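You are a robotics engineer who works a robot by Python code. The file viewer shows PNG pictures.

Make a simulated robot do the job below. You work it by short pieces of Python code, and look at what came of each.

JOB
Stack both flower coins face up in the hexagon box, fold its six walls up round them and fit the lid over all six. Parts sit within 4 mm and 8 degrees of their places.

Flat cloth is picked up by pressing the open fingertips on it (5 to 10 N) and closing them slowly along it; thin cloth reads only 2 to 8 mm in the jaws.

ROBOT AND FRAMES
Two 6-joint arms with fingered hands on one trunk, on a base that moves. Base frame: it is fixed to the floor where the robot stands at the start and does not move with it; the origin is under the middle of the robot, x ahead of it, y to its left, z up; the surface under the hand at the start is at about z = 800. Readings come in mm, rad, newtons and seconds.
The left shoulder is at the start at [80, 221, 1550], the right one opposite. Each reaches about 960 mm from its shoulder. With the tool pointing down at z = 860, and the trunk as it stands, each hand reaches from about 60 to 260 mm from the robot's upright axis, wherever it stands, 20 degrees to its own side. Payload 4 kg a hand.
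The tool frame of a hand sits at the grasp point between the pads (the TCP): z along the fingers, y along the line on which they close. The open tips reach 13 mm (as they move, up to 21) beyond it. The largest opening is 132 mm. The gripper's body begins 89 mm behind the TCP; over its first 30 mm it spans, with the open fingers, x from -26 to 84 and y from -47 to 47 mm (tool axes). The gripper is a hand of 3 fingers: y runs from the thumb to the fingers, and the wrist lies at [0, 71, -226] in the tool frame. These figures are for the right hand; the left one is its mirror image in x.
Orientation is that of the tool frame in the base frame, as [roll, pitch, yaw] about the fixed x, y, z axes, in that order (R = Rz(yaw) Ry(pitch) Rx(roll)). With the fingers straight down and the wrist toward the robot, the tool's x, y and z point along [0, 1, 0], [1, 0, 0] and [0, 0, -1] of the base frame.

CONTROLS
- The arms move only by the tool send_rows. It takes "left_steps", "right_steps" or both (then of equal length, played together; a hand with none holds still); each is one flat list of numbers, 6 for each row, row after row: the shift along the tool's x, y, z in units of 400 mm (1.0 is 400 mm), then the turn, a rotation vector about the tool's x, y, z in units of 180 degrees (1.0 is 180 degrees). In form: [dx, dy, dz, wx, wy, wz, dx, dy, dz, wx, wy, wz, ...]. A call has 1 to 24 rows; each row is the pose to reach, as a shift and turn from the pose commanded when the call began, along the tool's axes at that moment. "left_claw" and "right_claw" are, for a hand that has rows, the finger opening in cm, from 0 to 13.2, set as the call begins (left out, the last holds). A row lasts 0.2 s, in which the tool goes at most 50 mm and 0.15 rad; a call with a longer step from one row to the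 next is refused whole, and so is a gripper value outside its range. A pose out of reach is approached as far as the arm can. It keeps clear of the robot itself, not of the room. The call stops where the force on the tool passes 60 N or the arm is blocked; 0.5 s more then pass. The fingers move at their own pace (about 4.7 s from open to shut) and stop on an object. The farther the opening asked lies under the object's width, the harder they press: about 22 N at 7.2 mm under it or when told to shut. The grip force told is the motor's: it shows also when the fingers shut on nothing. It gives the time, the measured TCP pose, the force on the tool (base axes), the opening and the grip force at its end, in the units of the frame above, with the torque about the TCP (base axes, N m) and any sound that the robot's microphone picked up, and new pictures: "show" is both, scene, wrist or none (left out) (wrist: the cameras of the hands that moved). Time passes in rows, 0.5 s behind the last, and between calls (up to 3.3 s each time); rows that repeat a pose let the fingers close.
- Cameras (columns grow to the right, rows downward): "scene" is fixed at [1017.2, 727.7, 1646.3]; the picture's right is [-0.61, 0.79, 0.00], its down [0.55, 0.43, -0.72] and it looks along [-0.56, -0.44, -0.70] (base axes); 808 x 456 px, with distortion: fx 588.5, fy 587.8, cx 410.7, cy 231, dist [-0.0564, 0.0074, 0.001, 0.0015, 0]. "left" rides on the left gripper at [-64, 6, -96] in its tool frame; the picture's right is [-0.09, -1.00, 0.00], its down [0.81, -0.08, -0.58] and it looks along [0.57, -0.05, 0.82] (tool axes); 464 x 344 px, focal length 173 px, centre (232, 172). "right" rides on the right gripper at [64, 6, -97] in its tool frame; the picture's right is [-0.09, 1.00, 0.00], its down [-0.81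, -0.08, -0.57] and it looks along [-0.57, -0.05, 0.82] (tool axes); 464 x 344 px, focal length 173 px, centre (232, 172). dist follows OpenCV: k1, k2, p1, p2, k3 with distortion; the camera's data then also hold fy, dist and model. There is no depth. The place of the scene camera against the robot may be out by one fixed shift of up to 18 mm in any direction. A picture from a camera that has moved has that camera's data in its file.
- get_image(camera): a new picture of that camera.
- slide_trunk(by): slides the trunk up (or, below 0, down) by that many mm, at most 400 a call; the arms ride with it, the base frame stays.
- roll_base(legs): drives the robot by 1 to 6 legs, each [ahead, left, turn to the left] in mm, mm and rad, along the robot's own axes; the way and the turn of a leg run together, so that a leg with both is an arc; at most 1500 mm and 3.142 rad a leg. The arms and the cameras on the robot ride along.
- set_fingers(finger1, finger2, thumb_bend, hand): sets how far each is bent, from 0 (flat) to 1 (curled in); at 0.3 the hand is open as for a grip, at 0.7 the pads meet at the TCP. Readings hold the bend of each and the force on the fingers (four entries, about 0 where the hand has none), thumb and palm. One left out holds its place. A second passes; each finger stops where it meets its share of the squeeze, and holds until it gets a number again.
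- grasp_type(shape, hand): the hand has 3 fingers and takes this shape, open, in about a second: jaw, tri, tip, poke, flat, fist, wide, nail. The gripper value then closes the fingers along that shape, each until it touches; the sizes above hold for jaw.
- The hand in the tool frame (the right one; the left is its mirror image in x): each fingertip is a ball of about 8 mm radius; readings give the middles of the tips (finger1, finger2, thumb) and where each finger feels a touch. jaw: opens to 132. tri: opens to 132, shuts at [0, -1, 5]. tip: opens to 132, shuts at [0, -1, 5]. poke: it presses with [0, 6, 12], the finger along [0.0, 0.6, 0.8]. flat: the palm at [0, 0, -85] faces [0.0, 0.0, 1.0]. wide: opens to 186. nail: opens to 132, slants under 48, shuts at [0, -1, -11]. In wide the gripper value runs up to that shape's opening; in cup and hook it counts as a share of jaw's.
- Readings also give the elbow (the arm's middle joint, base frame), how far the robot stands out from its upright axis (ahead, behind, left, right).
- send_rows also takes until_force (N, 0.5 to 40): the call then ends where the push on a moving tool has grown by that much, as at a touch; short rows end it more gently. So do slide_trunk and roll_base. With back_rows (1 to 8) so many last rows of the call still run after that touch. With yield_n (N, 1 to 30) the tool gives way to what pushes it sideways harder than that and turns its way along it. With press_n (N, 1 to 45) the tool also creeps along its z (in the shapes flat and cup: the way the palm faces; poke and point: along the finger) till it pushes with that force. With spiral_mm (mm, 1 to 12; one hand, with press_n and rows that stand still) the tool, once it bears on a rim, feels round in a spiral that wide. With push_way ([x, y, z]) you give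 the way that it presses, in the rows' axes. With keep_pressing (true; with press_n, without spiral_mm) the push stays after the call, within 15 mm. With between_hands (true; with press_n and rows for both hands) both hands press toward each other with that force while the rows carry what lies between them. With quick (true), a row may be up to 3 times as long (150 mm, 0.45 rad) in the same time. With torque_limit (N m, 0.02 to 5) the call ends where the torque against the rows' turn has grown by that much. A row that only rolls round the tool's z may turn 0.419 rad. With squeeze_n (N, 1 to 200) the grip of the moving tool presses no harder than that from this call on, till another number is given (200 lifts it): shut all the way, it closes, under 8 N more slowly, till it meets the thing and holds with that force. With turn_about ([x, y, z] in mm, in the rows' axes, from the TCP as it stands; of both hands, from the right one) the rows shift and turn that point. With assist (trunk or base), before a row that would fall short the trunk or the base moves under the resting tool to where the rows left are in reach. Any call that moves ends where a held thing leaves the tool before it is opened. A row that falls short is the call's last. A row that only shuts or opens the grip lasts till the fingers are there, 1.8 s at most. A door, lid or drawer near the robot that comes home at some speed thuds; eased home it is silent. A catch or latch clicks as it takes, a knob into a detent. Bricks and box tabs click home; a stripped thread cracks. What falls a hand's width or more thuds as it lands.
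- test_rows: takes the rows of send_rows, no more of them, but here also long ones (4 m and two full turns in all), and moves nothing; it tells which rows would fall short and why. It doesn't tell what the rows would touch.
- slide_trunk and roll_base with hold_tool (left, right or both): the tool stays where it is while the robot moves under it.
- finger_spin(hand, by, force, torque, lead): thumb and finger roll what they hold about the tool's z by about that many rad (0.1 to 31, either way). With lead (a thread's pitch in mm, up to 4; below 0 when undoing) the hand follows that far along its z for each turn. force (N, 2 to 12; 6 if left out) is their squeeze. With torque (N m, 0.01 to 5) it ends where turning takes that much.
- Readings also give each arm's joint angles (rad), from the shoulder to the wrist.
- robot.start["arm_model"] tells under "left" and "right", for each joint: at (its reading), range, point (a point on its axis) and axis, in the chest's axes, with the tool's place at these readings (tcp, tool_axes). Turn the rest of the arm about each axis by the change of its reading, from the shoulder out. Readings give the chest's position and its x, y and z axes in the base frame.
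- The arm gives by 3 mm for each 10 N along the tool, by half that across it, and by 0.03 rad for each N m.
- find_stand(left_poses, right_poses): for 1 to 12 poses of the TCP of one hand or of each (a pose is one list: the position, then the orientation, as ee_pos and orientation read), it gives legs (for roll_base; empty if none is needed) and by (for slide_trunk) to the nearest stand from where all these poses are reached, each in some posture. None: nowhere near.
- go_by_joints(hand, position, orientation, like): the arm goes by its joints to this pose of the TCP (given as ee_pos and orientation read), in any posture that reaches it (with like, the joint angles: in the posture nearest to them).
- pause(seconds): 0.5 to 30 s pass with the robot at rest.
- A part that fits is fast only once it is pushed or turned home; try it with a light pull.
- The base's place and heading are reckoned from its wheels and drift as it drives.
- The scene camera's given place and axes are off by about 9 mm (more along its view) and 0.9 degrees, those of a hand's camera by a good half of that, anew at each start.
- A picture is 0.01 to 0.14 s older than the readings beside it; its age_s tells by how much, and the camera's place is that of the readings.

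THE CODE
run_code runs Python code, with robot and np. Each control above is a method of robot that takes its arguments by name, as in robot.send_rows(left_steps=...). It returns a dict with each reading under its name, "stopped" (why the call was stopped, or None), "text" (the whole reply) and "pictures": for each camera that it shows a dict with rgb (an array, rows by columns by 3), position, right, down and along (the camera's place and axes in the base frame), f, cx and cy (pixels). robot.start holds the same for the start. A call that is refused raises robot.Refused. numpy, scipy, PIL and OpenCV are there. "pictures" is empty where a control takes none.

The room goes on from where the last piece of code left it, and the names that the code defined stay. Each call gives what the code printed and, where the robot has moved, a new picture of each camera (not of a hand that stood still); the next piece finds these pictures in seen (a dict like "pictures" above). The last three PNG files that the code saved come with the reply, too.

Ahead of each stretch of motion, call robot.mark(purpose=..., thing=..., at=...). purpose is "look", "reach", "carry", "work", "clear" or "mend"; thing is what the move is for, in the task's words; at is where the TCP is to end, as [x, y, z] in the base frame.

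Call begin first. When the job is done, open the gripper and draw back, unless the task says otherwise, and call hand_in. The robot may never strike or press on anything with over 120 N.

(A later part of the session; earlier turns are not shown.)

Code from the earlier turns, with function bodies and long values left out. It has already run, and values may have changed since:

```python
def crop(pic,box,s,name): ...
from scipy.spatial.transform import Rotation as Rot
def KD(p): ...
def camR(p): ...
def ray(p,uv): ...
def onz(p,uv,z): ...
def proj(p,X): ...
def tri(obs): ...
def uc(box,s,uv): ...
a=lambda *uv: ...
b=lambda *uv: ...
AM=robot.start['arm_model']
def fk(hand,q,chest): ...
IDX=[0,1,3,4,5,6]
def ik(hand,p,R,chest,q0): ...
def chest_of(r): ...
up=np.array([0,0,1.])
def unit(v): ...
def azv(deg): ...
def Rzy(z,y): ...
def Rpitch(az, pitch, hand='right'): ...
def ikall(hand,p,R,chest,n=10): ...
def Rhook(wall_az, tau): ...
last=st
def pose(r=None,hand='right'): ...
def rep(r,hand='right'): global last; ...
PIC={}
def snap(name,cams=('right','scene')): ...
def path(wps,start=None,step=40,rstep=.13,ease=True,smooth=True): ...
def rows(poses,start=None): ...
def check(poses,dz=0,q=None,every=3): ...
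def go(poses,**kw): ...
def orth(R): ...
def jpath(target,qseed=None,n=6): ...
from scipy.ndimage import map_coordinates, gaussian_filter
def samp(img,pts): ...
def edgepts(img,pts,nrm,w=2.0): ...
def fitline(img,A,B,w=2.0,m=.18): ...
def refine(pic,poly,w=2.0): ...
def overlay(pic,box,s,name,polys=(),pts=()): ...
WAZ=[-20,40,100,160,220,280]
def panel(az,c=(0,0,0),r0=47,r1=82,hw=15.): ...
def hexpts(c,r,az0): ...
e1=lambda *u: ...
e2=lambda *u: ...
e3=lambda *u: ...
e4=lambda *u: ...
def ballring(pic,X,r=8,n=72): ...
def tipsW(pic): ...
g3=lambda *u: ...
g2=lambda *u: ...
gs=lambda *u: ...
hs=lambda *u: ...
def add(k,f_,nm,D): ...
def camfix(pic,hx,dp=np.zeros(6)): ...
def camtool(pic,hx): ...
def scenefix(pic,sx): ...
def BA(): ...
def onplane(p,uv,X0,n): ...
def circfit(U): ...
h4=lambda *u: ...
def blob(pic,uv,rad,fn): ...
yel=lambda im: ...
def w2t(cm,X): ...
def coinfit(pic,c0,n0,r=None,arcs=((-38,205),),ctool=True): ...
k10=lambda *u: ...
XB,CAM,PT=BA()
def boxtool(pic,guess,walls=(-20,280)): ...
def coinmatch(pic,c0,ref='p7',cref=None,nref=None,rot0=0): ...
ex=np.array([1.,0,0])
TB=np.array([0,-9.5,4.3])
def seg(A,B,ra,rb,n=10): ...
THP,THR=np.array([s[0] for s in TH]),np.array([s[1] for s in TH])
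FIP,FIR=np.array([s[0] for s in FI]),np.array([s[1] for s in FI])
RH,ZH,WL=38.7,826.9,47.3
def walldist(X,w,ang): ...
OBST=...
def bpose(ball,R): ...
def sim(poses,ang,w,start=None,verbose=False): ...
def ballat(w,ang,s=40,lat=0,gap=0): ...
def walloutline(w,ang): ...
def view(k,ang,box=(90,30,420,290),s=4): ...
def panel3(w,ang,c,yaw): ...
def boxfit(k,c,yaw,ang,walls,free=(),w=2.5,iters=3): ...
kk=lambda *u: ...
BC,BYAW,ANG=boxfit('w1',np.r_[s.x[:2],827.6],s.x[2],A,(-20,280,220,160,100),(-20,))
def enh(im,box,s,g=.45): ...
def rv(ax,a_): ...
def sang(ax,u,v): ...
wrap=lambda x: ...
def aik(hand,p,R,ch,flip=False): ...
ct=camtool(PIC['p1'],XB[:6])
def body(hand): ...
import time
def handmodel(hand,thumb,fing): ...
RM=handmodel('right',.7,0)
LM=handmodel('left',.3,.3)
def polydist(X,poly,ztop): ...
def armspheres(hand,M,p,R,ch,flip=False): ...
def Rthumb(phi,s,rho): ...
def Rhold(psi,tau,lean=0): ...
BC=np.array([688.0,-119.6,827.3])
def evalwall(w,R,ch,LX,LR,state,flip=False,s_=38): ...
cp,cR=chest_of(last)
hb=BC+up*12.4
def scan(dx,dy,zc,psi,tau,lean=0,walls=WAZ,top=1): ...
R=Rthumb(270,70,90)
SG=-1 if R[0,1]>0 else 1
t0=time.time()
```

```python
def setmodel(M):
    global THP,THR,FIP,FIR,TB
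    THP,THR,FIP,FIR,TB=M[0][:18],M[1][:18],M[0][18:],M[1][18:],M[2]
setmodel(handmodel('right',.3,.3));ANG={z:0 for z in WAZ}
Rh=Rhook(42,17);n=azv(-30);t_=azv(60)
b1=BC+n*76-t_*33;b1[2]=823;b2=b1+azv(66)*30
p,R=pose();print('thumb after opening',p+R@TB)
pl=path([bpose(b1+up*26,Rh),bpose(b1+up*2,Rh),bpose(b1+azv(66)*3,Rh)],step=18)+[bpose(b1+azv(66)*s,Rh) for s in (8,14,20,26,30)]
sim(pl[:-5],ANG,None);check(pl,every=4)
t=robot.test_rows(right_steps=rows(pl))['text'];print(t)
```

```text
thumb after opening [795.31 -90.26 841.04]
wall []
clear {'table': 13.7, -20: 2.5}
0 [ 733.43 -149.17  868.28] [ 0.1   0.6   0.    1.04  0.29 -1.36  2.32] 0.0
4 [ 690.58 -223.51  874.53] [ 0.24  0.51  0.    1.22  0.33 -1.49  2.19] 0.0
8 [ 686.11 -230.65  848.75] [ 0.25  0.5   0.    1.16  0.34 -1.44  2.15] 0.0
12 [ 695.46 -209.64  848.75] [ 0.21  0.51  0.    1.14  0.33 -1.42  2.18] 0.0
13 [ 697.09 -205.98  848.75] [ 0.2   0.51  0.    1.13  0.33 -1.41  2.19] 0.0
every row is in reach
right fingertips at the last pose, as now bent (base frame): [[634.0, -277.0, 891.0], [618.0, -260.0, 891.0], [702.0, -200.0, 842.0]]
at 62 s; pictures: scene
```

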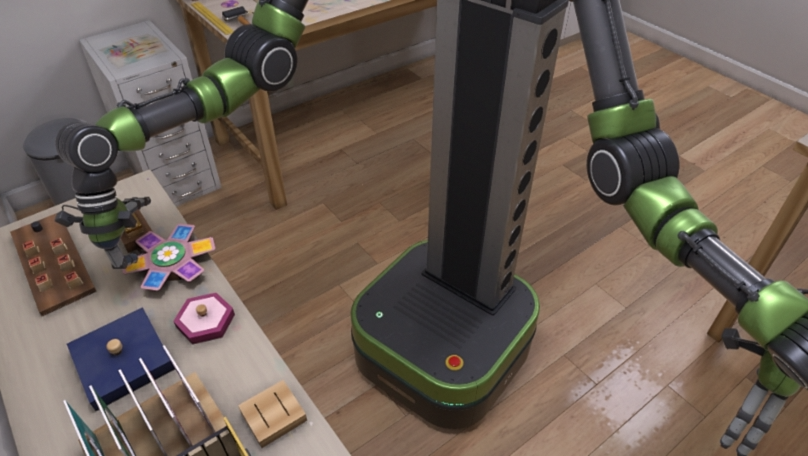

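```python
robot.mark(purpose='mend',thing='hexagon box',at=list(pl[-1][0]))
go(path([bpose(b1+up*26,Rh)],step=11),right_claw=13.2);snap('w2')
p,R=pose();print(last['right_shape'],'ball',p+R@np.array(last['right_fingertips'][2]),b1)
view('w2',ANG,box=(0,30,330,290))
```

```text
t 64.6 stopped None | p [ 685.5 -234.   875.8] z [-0.22 -0.2  -0.96] y [-0.71 -0.64  0.29] | F [0.4, -0.1, 0.6] T [-0.04, -0.01, -0.01] | open 131.9 grip 0.1
   q [0.26, 0.483, 0.0, 1.264, 0.333, -1.52, 2.164] tips [[12.2, 73.9, 4.9], [-12.1, 74.8, 5.0], [-0.4, -75.5, 3.6]] ff [0.0, 0.0, 0.0, 0.0, 0.1, 0.1] bend [0.3, 0.3, 0.3] chest [71.0, 131.0, 1403.9]
   extra {"right joints allow a turn about the tool's z of": [0.698, -1.571]}
jaw ball [ 738.1  -186.16  850.15] [ 737.32 -186.18  823.  ]
at 65 s; pictures: scene, right, a.png, b.png
```

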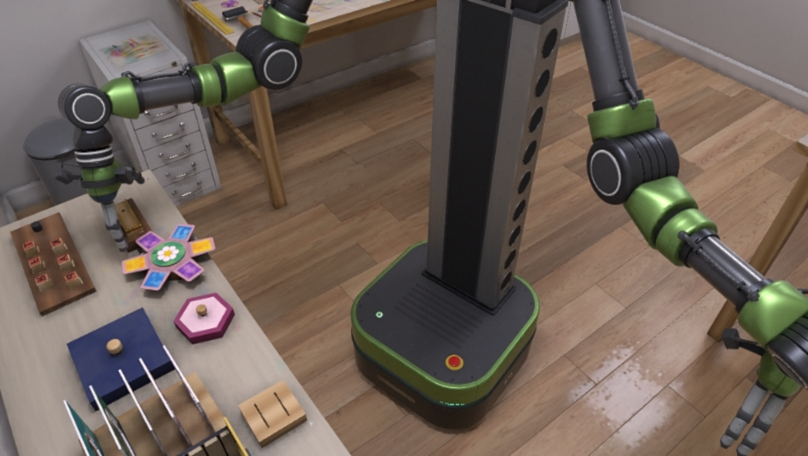

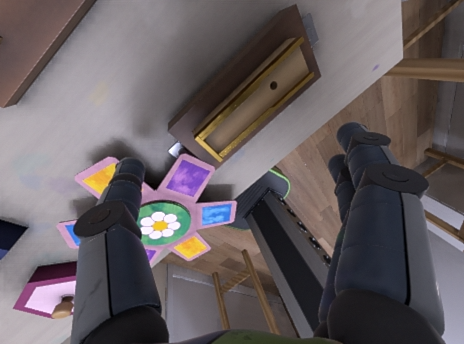

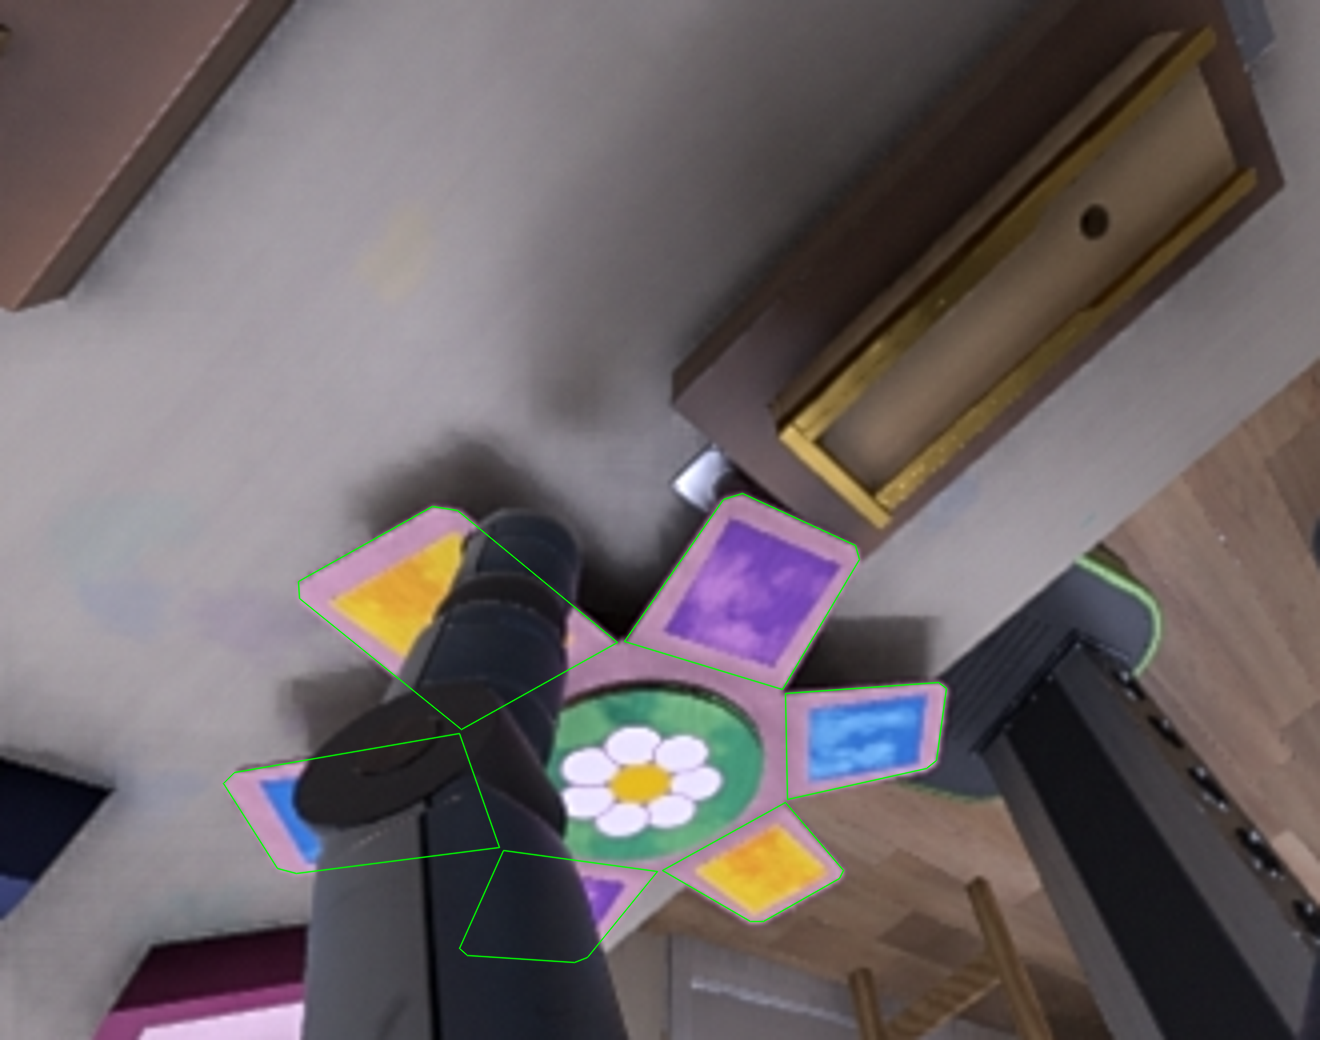

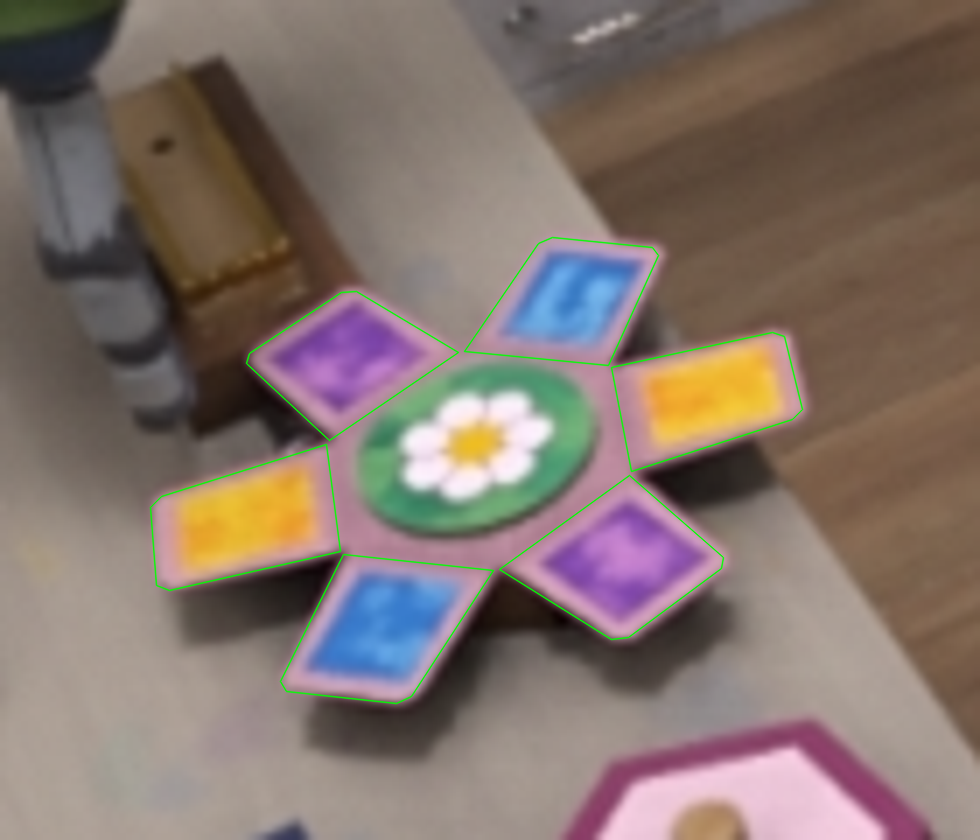

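```python
cm=camfix(PIC['w2'],XB[:6]);print('plate',tri([(cm,uc((0,30),4,(671,485))),(camfix(PIC['w1'],XB[:6]),kk(720,263))]),'brass',tri([(cm,uc((0,30),4,(779,433))),(camfix(PIC['w1'],XB[:6]),kk(961,140))]))
b1[2]=824
pl=[bpose(b1+up*s,Rh) for s in (19,9,2)]+[bpose(b1+azv(66)*s,Rh) for s in (1,5,10,16,22,28,33,36)]
go(pl);snap('w3')
def boxinit(k,c,yaw,ang,walls):
    # coarse search on colour
    cm=camfix(PIC[k],XB[:6]);im=gaussian_filter(PIC[k]['rgb'].astype(float),(1,1,0));S=im.sum(2)+20
    ch={0:(im[...,1]-im[...,2])/S,1:(im[...,2]-im[...,0])/S,2:(im[...,2]-im[...,1])/S}
    def f(x):
        v=0
        for z in walls:
            Q=panel3(z,ang[z],[x[0],x[1],c[2]],x[2]);g=np.linspace(.03,.97,9);G=np.array([Q[0]+(Q[1]-Q[0])*i+(Q[3]-Q[0])*j for i in g for j in g]);u=proj(cm,G)
            v-=map_coordinates(ch[(z+20)//60%3],[u[:,1],u[:,0]],order=1).mean()
        return v
    from scipy.optimize import minimize
    x0=np.r_[c[:2],yaw];s=minimize(f,x0,method='Nelder-Mead',options=dict(initial_simplex=np.vstack([x0,x0+4*np.eye(3)]),xatol=.1,fatol=1e-4));return np.r_[s.x[:2],c[2]],s.x[2]
c_,y_=boxinit('w3',[692,-109,827.3],4,ANG,(280,220,160));print(c_,y_)
BC,BYAW,_=boxfit('w3',c_,y_,ANG,(280,220,160));view('w3',ANG,box=(0,30,330,290))
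```

```text
plate (array([ 712.96, -190.1 ,  802.21]), [0.2, 0.2]) brass (array([ 707.  , -225.82,  840.92]), [0.4, 0.4])
t 67.3 stopped None | p [ 697.7 -199.1  849.9] z [-0.22 -0.19 -0.96] y [-0.71 -0.64  0.3 ] | F [0.2, -0.2, 0.1] T [-0.01, 0.03, -0.01] | open 131.9 grip 0.1
   q [0.195, 0.508, 0.0, 1.152, 0.325, -1.422, 2.201] tips [[12.2, 73.9, 4.9], [-12.1, 74.8, 5.0], [-0.4, -75.5, 3.6]] ff [0.1, 0.0, 0.0, 0.1, 0.0, 0.0] bend [0.3, 0.3, 0.3] chest [71.1, 131.2, 1403.9]
   extra {"right joints allow a turn about the tool's z of": [0.698, -1.222]}
[ 688.8  -109.67  827.3 ] 8.772424324592219
box [ 689.12 -110.02  827.6     8.77] rms 0.47
at 67 s; pictures: scene, right, a.png, b.png
```

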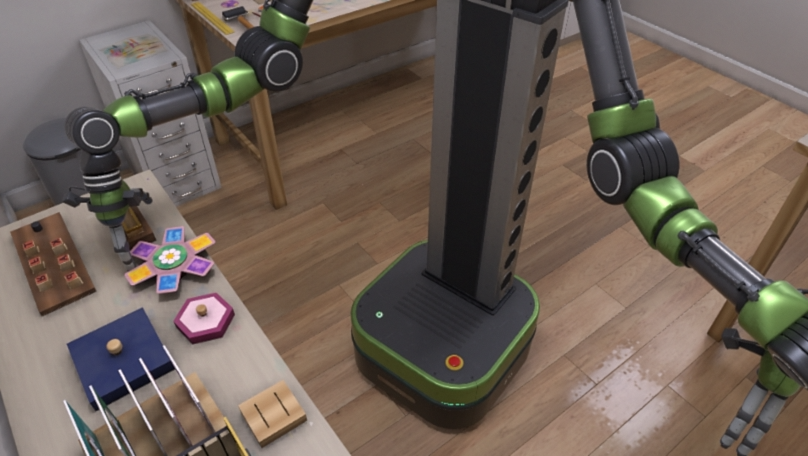

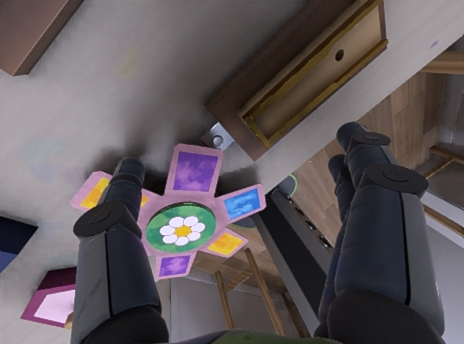

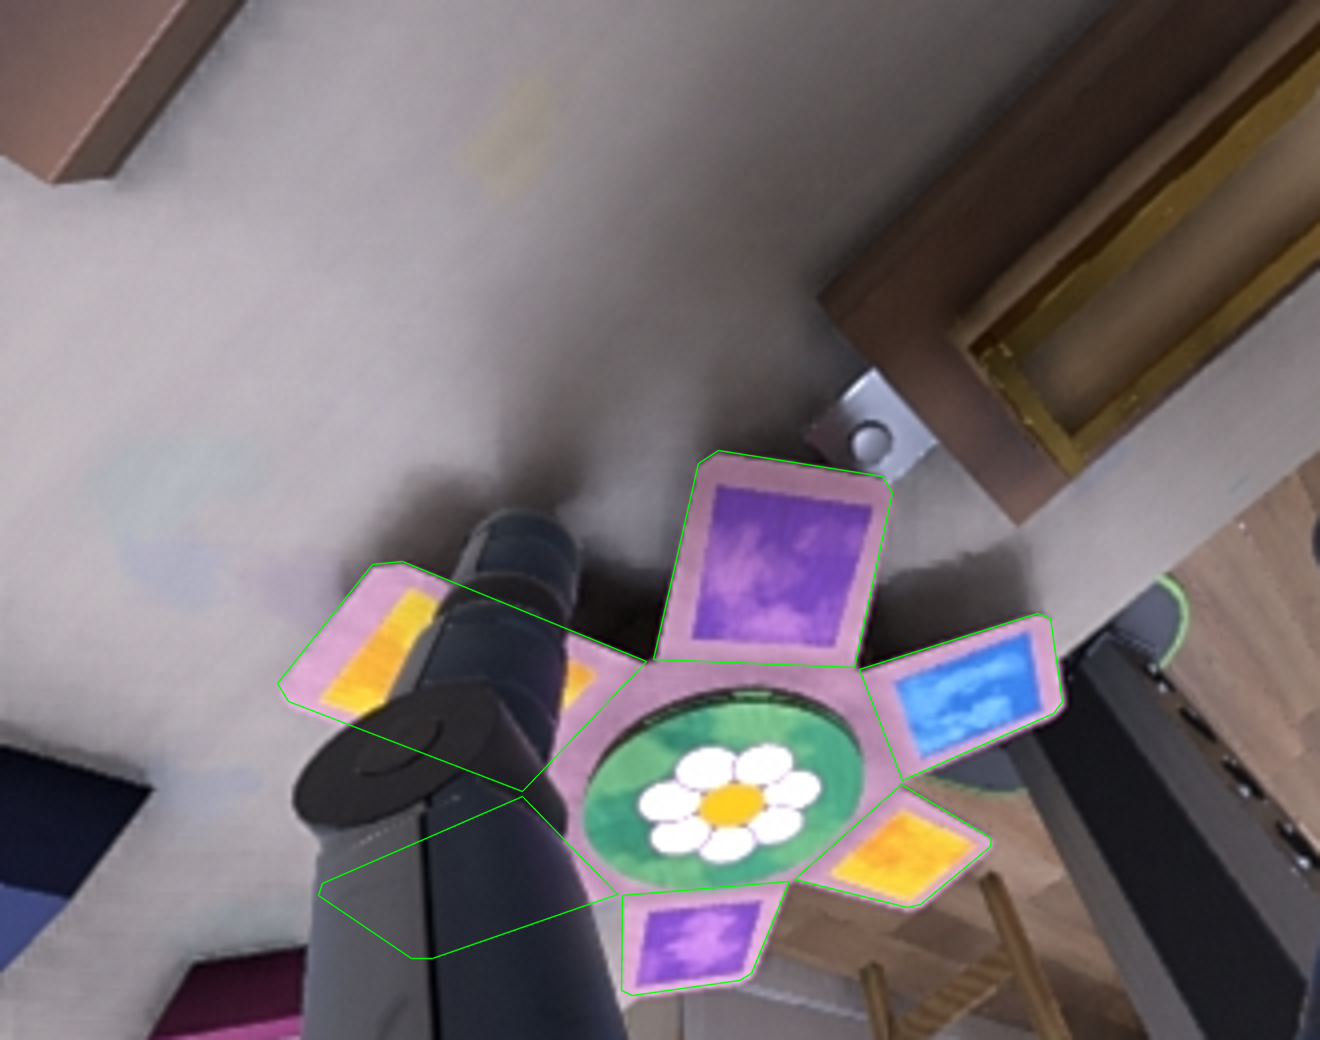

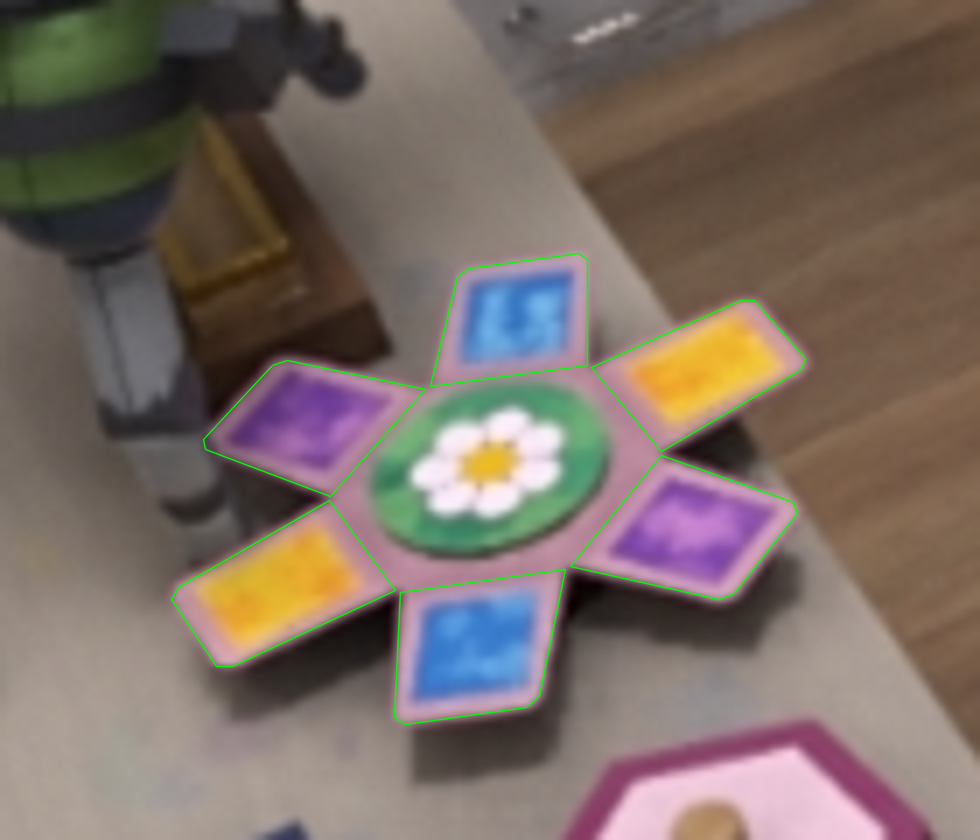

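```python
BC=np.array([689.1,-110.0,827.5]);FT=np.array([0,74.2,4.9])
def foldpose(w,h=0,rf=-9,tau=13.3,dphi=0,e=0):
    R=Rhook(w+BYAW+dphi,tau);f=BC+azv(w+BYAW+dphi)*rf+azv(w+BYAW+dphi+90)*e+up*(12.4+h);return (f-R@FT,R)
cp,cR=chest_of(last)
for zc in (1404,1440,1470,1500):
    print(zc,[(w,[round(aik('right',*foldpose(w,h),(np.r_[cp[:2],zc],cR))[1],2).item() for h in (0,50)]) for w in (40,100,160,220,280,340)])
```

```text
1404 [(40, [0.49, 0.62]), (100, [0.25, 0.12]), (160, [-0.14, -0.28]), (220, [0.08, -0.04]), (280, [0.6, 0.48]), (340, [0.03, 0.02])]
1440 [(40, [0.3, 0.56]), (100, [0.35, 0.21]), (160, [-0.04, -0.18]), (220, [0.19, 0.05]), (280, [0.4, 0.58]), (340, [0.05, 0.03])]
1470 [(40, [0.13, 0.41]), (100, [0.44, 0.29]), (160, [0.06, -0.1]), (220, [0.28, 0.13]), (280, [0.23, 0.51]), (340, [0.0, 0.04])]
1500 [(40, [-0.05, 0.24]), (100, [0.31, 0.37]), (160, [0.16, -0.01]), (220, [0.38, 0.21]), (280, [0.05, 0.35]), (340, [-0.17, 0.05])]
at 67 s; pictures: none, as the robot has not moved
```

```python
p,R=pose();fp=foldpose(40)
robot.mark(purpose='reach',thing='box wall',at=list(fp[0]))
go([(p-azv(75)*3+up*1,R),(p-azv(75)*5+up*5,R)])
rep(robot.slide_trunk(by=70))
rep(robot.set_fingers(thumb_bend=0.5,hand='right'))
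p,R=foldpose(40);print('thumb at press',(p+R@last['right_fingertips'][2]-BC)@azv(40+BYAW),(p+R@last['right_fingertips'][2])[2])
go(path([foldpose(40,40),foldpose(40,8)],step=30));snap('f1')
BC2,y2,_=boxfit('f1',BC,BYAW,ANG,(-20,280));view('f1',ANG,box=(134,0,464,260))
p,R=pose();print([(p+R@np.array(t)-BC) for t in last['right_fingertips']])
```

```text
t 68.1 stopped None | p [ 697.8 -203.7  855.3] z [-0.22 -0.19 -0.96] y [-0.71 -0.64  0.29] | F [-0.4, 0.2, 0.4] T [0.02, 0.0, -0.01] | open 131.9 grip 0.0
   q [0.206, 0.508, 0.0, 1.169, 0.328, -1.442, 2.196] tips [[12.2, 73.9, 4.9], [-12.1, 74.8, 5.0], [-0.4, -75.5, 3.6]] ff [0.0, 0.0, 0.1, 0.0, 0.0, 0.0] bend [0.3, 0.3, 0.3] chest [71.2, 131.2, 1403.9]
   extra {"right joints allow a turn about the tool's z of": [0.698, -1.222]}
t 69.5 stopped None | p [ 698.5 -204.   925.9] z [-0.22 -0.19 -0.96] y [-0.71 -0.64  0.29] | F [0.0, 0.2, -1.1] T [0.01, -0.03, 0.01] | open 131.9 grip 0.0
   q [0.206, 0.508, 0.0, 1.162, 0.326, -1.436, 2.194] tips [[12.2, 73.9, 4.9], [-12.1, 74.8, 5.0], [-0.4, -75.5, 3.6]] ff [0.0, 0.0, 0.0, 0.0, 0.0, 0.1] bend [0.3, 0.3, 0.3] chest [72.1, 131.1, 1474.4]
t 70.8 stopped None | p [ 698.2 -203.9  925.6] z [-0.22 -0.19 -0.96] y [-0.71 -0.64  0.29] | F [-0.5, -1.1, 0.4] T [0.02, -0.02, 0.02] | open 102.6 grip 0.1
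   q [0.206, 0.508, 0.0, 1.166, 0.326, -1.44, 2.196] tips [[12.2, 73.9, 4.9], [-12.1, 74.8, 5.0], [0.4, -43.2, 3.9]] ff [0.1, 0.0, 0.0, 0.0, 0.0, 0.0] bend [0.3, 0.3, 0.5] chest [72.4, 131.2, 1474.2]
   extra {'left_mean force': [0.09, 0.05, -0.18], 'right_mean force': [-0.08, 0.22, 0.16]}
thumb at press 105.48124940121828 813.8653397268936
t 72.9 stopped None | p [732.2 -62.3 833.1] z [-0.16 -0.17 -0.97] y [-0.64 -0.73  0.23] | F [0.1, -0.1, 0.7] T [0.02, 0.02, 0.03] | open 102.3 grip 0.1
   q [-0.026, 0.623, 0.0, 0.698, 0.398, -1.031, 2.159] tips [[12.2, 73.9, 4.9], [-12.1, 74.8, 5.0], [0.2, -42.1, 4.3]] ff [0.0, 0.0, 0.1, 0.1, 0.0, 0.0] bend [0.3, 0.3, 0.5] chest [73.6, 131.0, 1475.1]
   extra {"right joints allow a turn about the tool's z of": [0.524, -0.349]}
box [ 689.82 -109.4   826.19    8.96] rms 1.11
[array([  4.09, -15.24,  17.89]), array([-14.75,   0.13,  18.1 ]), array([69.59, 77.62, -8.33])]
at 73 s; pictures: scene, right, left, a.png, b.png
```

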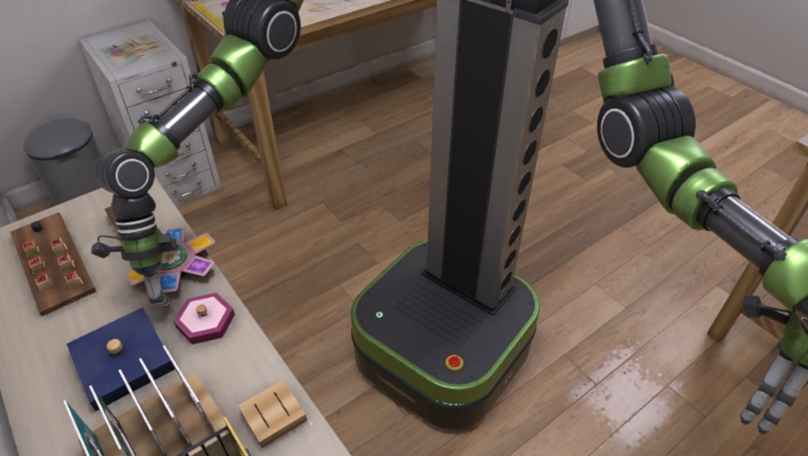

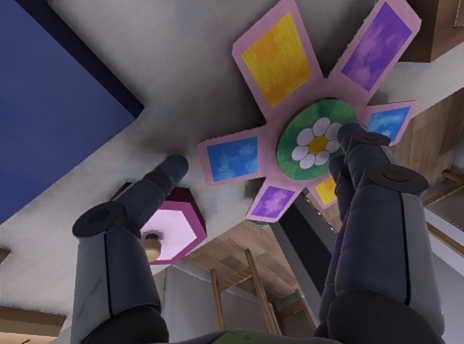

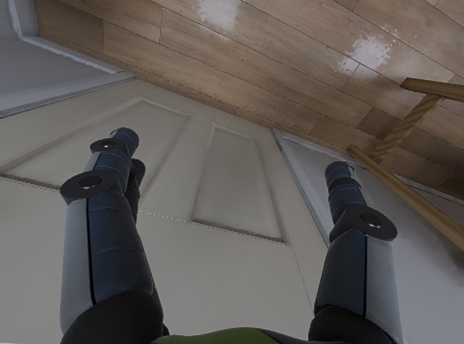

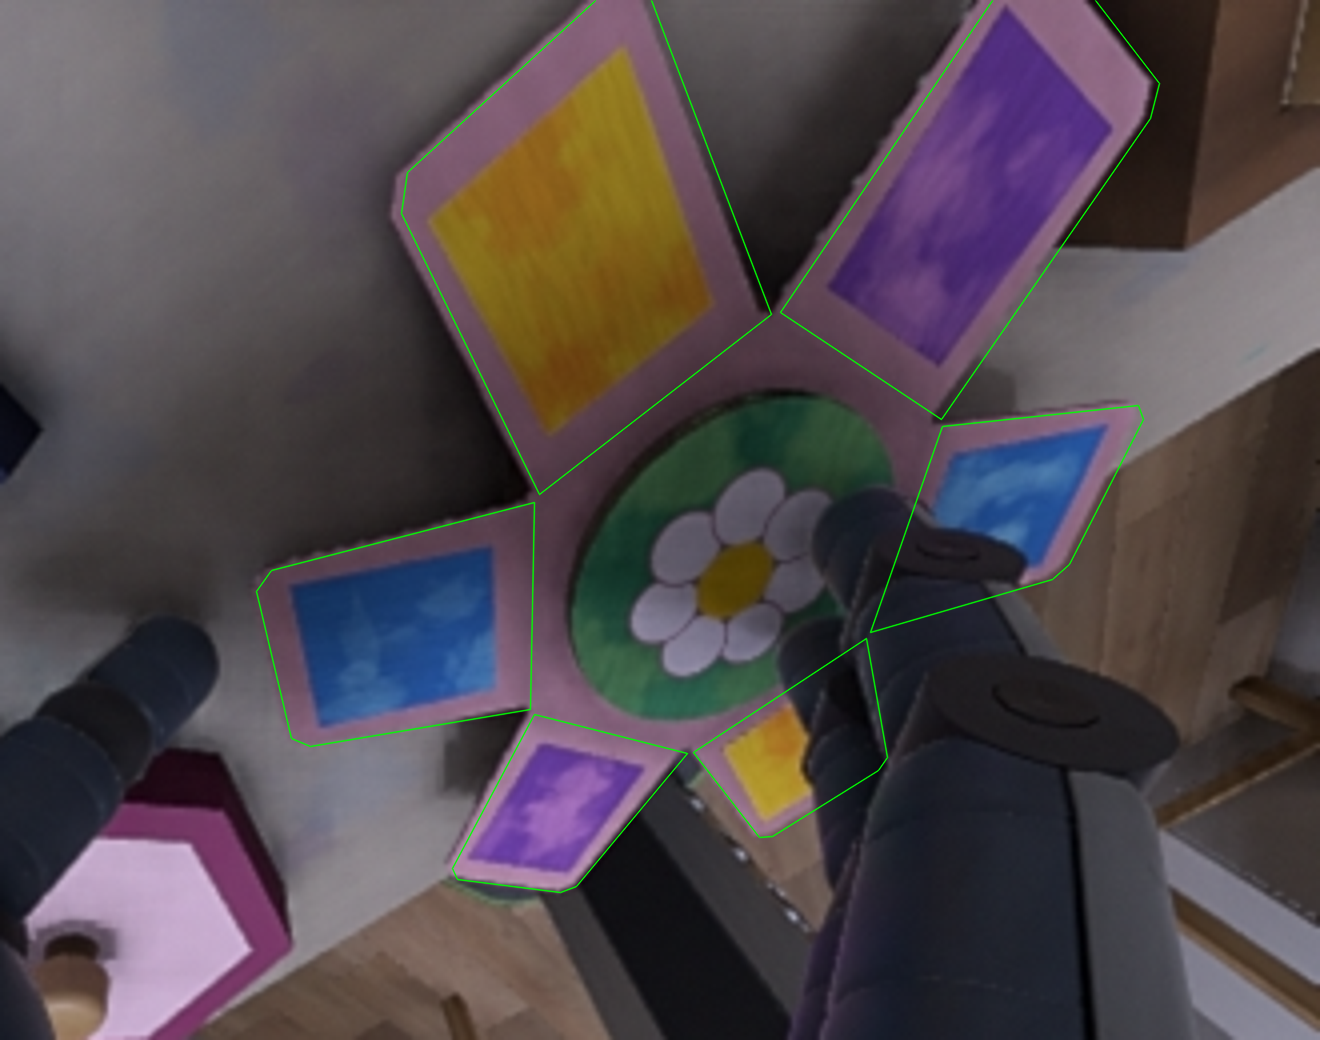

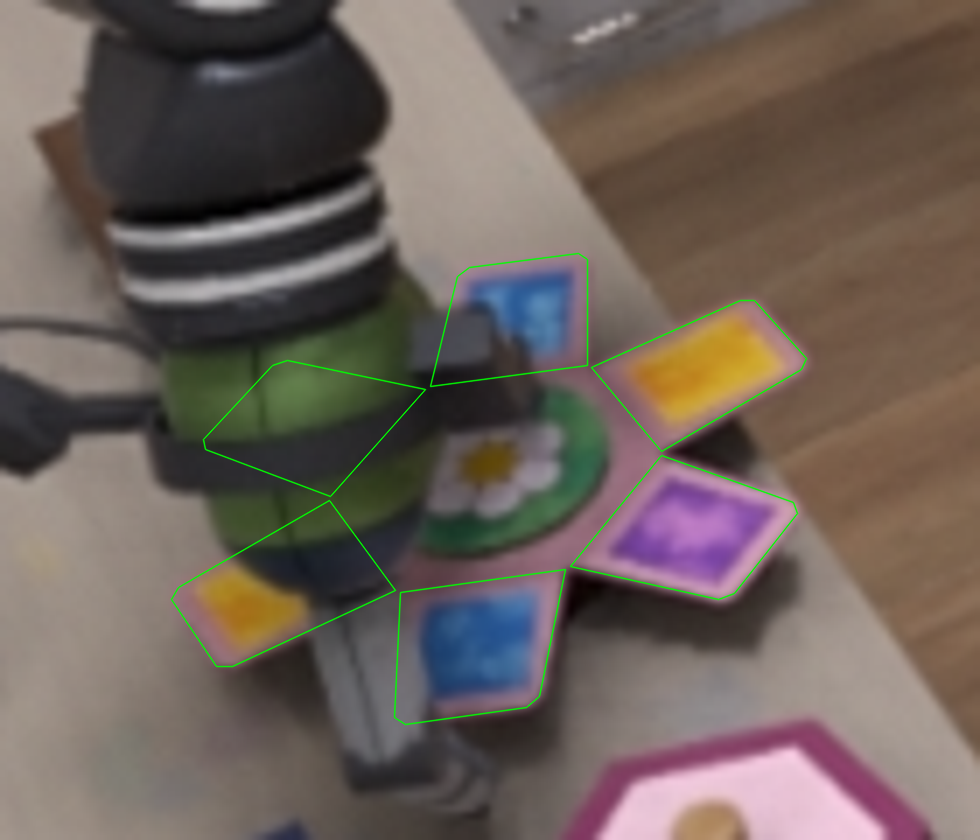

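```python
p,R=pose();robot.mark(purpose='work',thing='box wall',at=list(p-up*7))
r=go([(p-up*s,R) for s in (2,4,5,6,7,8,9)],until_force=3);snap('f2');print(r['text'][:200])
p,R=pose();print([(p+R@np.array(t)-BC) for t in last['right_fingertips']])
```

```text
t 74.7 stopped None | p [734.2 -63.  827.1] z [-0.16 -0.17 -0.97] y [-0.64 -0.73  0.23] | F [0.2, -0.6, 0.8] T [-0.05, 0.03, 0.01] | open 102.2 grip 0.2
   q [-0.028, 0.644, 0.0, 0.637, 0.407, -0.993, 2.143] tips [[12.2, 73.9, 4.9], [-12.1, 74.8, 5.0], [0.2, -42.1, 4.3]] ff [0.2, 0.4, 0.0, 0.0, 0.0, 0.0] bend [0.3, 0.3, 0.5] chest [73.3, 131.0, 1475.1]
   extra {'right_touch': [None, [-11.4, 71.6, 12.6], None], "right joints allow a turn about the tool's z of": [0.524, -0.175]}
time: 74.7
left_ee_pos: [373.9, 851.0, 943.3]
left_orientation: [-3.139, 0.001, 1.57]
left_ft_force: [-0.6, -0.1, 0.7]
left_torque: [0.03, 0.01, 0.04]
left_opening: 132.1
left_gripper_force: 0.0
left_
[array([  6.09, -15.94,  11.89]), array([-12.75,  -0.57,  12.1 ]), array([ 71.59,  76.92, -14.33])]
at 75 s; pictures: scene, right
```

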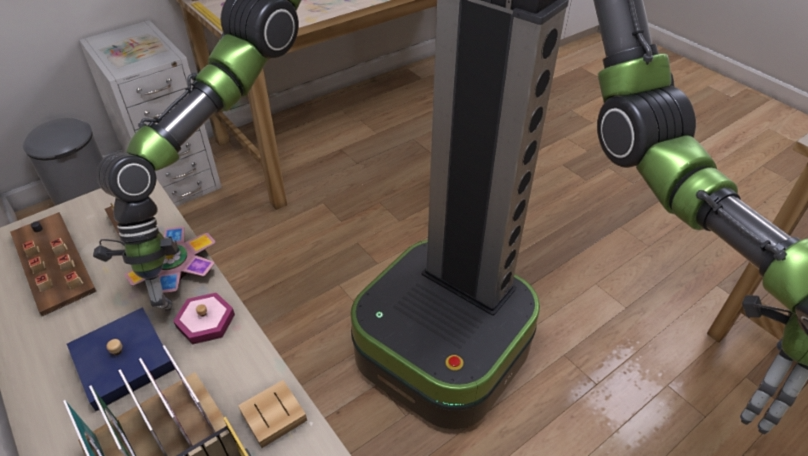

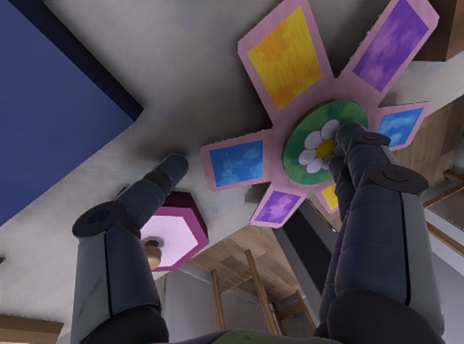

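```python
p,R=pose()
r=go([(p,R)]*4,press_n=4,push_way=[float(v) for v in R.T@-up]);snap('f3')
p,R=pose();print([(p+R@np.array(t)-BC) for t in last['right_fingertips']])
ff=last['right_finger forces']
if ff[0]+ff[1]>2:
    rep(robot.set_fingers(thumb_bend=0.8,hand='right'));snap('f4');k='f4'
else: k='f3'
p,R=pose();b_=p+R@np.array(last['right_fingertips'][2])-BC;print('ball r,z',b_@azv(40+BYAW),b_[2]);view(k,ANG,box=(134,0,464,260))
```

```text
t 76.0 stopped None | p [733.1 -62.4 824.9] z [-0.16 -0.18 -0.97] y [-0.64 -0.73  0.23] | F [-0.3, 0.8, 3.0] T [-0.16, 0.11, -0.01] | open 102.9 grip 1.5
   q [-0.03, 0.649, 0.0, 0.623, 0.405, -0.984, 2.14] tips [[11.6, 74.8, 5.7], [-11.7, 75.2, 4.8], [0.2, -42.1, 4.3]] ff [1.1, 1.7, 0.1, 0.1, 0.0, 0.0] bend [0.29, 0.29, 0.5] chest [73.1, 131.2, 1475.1]
   extra {'left_mean force': [-0.09, -0.11, -0.07], 'right_mean force': [0.14, 0.15, 1.97], 'right_touch': [[11.5, 73.7, 11.1], [-11.0, 73.0, 10.9], None], "right joints allow a turn about the tool's z of": [0.524, -0.175]}
[array([  3.84, -15.69,   9.38]), array([-13.78,  -0.44,  10.37]), array([ 70.49,  77.46, -16.65])]
t 77.4 stopped None | p [733.1 -62.4 824.9] z [-0.16 -0.18 -0.97] y [-0.64 -0.73  0.23] | F [1.0, 0.8, 2.4] T [-0.16, 0.14, 0.0] | open 52.5 grip 1.8
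   q [-0.03, 0.648, 0.0, 0.623, 0.405, -0.984, 2.142] tips [[11.6, 74.8, 5.7], [-11.7, 75.2, 4.8], [0.1, 10.6, -5.8]] ff [1.1, 1.7, 0.1, 0.1, 0.7, 0.0] bend [0.29, 0.29, 0.8] chest [73.2, 131.3, 1475.1]
   extra {'left_mean force': [-0.01, -0.05, -0.26], 'right_mean force': [0.5, 0.51, 2.49], 'right_touch': [[12.5, 73.7, 11.2], [-12.1, 72.9, 11.3], [-0.3, 16.9, -9.0]]}
ball r,z 55.85266816604634 5.522871724579204
at 78 s; pictures: scene, right, a.png, b.png
```

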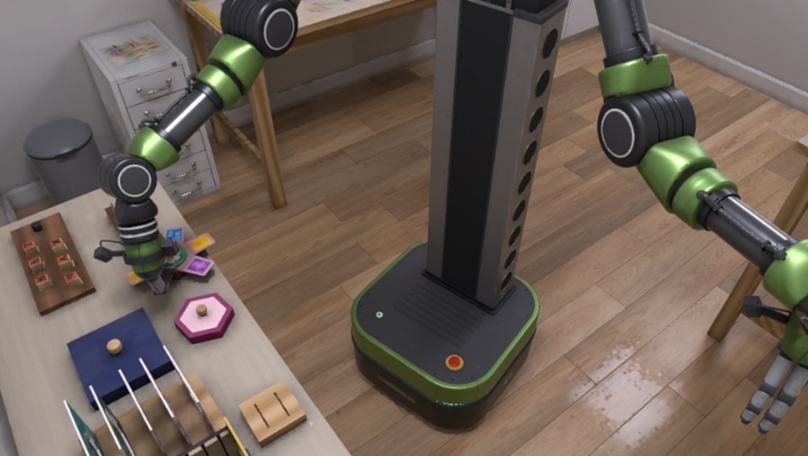

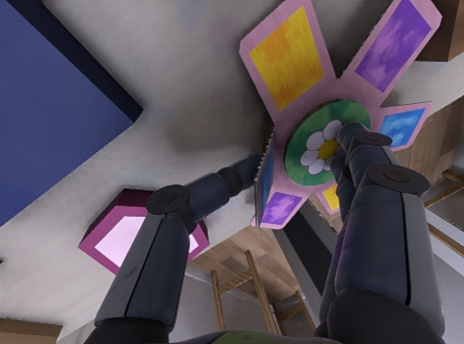

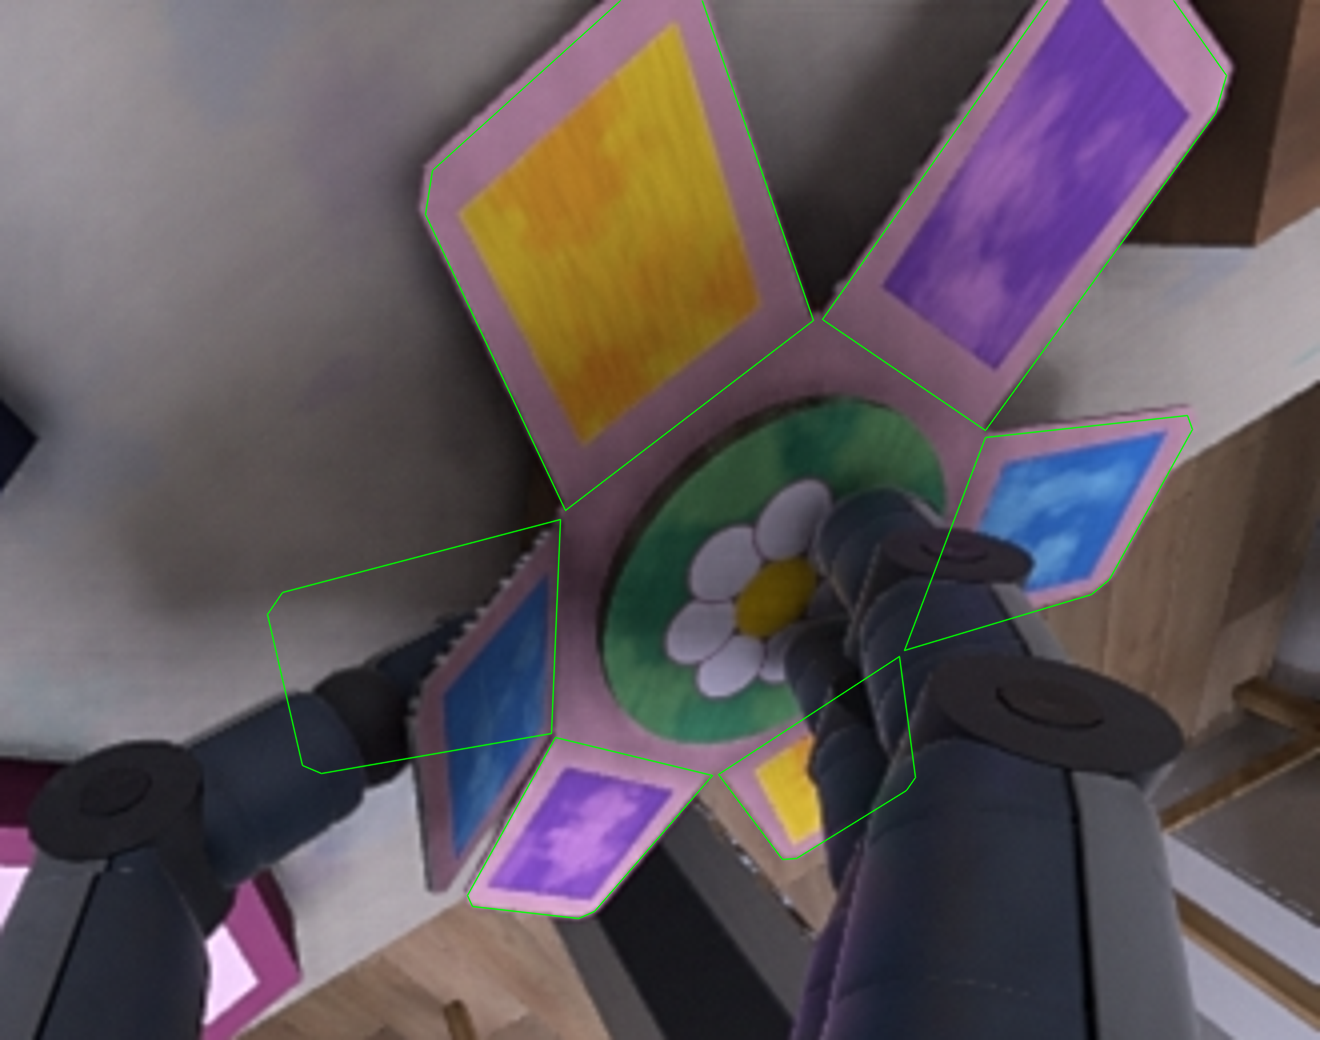

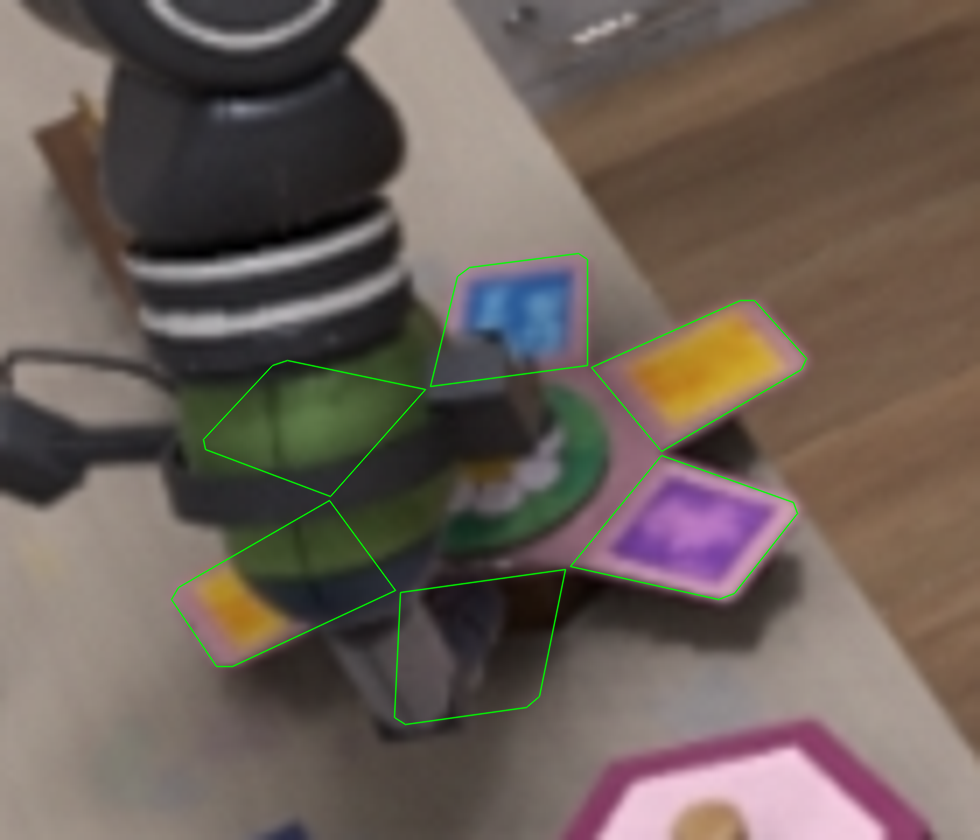

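```python
def wallangle(k,w,lo=30,hi=115,c=None,show=True):
    global BC
    cm=camfix(PIC[k],XB[:6]) if not k.endswith('_s') else CAM['s'];im=gaussian_filter(np.log(PIC[k]['rgb'].astype(float)+15),(.5,.5,0));sc=[];As=np.arange(lo,hi,.5)
    for a_ in As:
        O=walloutline(w,a_)+(0 if c is None else c-BC);U=proj(cm,O);v=0
        for i,j in ((0,1),(2,3),(4,5)):
            t=np.linspace(.1,.9,14)[:,None];Q=U[i]+(U[j]-U[i])*t;dd=unit(U[j]-U[i]);nn=np.array([-dd[1],dd[0]])
            f=lambda Q:np.stack([map_coordinates(im[...,c_],[Q[:,1],Q[:,0]],order=1,mode='nearest') for c_ in range(3)],1)
            v+=np.sqrt(np.linalg.norm(f(Q+nn)-f(Q-nn),axis=1)).mean()
        sc.append(v)
    a_=As[np.argmax(sc)]
    if show: print('wall',w,'angle',a_,'score',round(max(sc),2),round(np.median(sc),2))
    return a_
def ballrz(w):
    p,R=pose();b_=p+R@np.array(last['right_fingertips'][2])-BC;r_,z_=b_@azv(w+BYAW)-RH,b_[2]+.8
    print('ball r,z',round(r_+RH,1),round(z_,1),'-> angle',round(np.degrees(np.arctan2(z_,r_)+np.arcsin(min(1,9/np.hypot(r_,z_)))),1))
wallangle('f4',40)
rep(robot.set_fingers(thumb_bend=0.87,hand='right'));snap('f5');ballrz(40)
c_,y_,_=boxfit('f5',BC,BYAW,ANG,(-20,100));A=dict(ANG);A[40]=wallangle('f5',40,c=c_);view('f5',A,box=(134,0,464,260))
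```

```text
wall 40 angle 44.5 score 2.48 1.18
t 78.7 stopped None | p [733.  -62.5 824.9] z [-0.16 -0.18 -0.97] y [-0.64 -0.73  0.23] | F [0.6, 0.4, 2.2] T [-0.16, 0.14, -0.02] | open 44.7 grip 1.6
   q [-0.03, 0.648, 0.0, 0.625, 0.405, -0.984, 2.142] tips [[11.6, 74.8, 5.7], [-11.7, 75.2, 4.8], [-0.2, 19.5, -14.8]] ff [1.1, 1.4, 0.0, 0.0, 0.5, 0.1] bend [0.29, 0.29, 0.91] chest [73.1, 131.3, 1475.1]
   extra {'left_mean force': [-0.02, -0.11, 0.0], 'right_mean force': [0.63, 0.56, 2.63], 'right_touch': [[11.6, 73.7, 11.7], [-12.5, 72.7, 10.2], [0.5, 28.0, -14.4]]}
ball r,z 49.2 17.2 -> angle 85.2
box [ 690.02 -110.45  827.26    9.06] rms 4.34
wall 40 angle 86.0 score 2.0 1.08
at 79 s; pictures: scene, right, a.png, b.png
```

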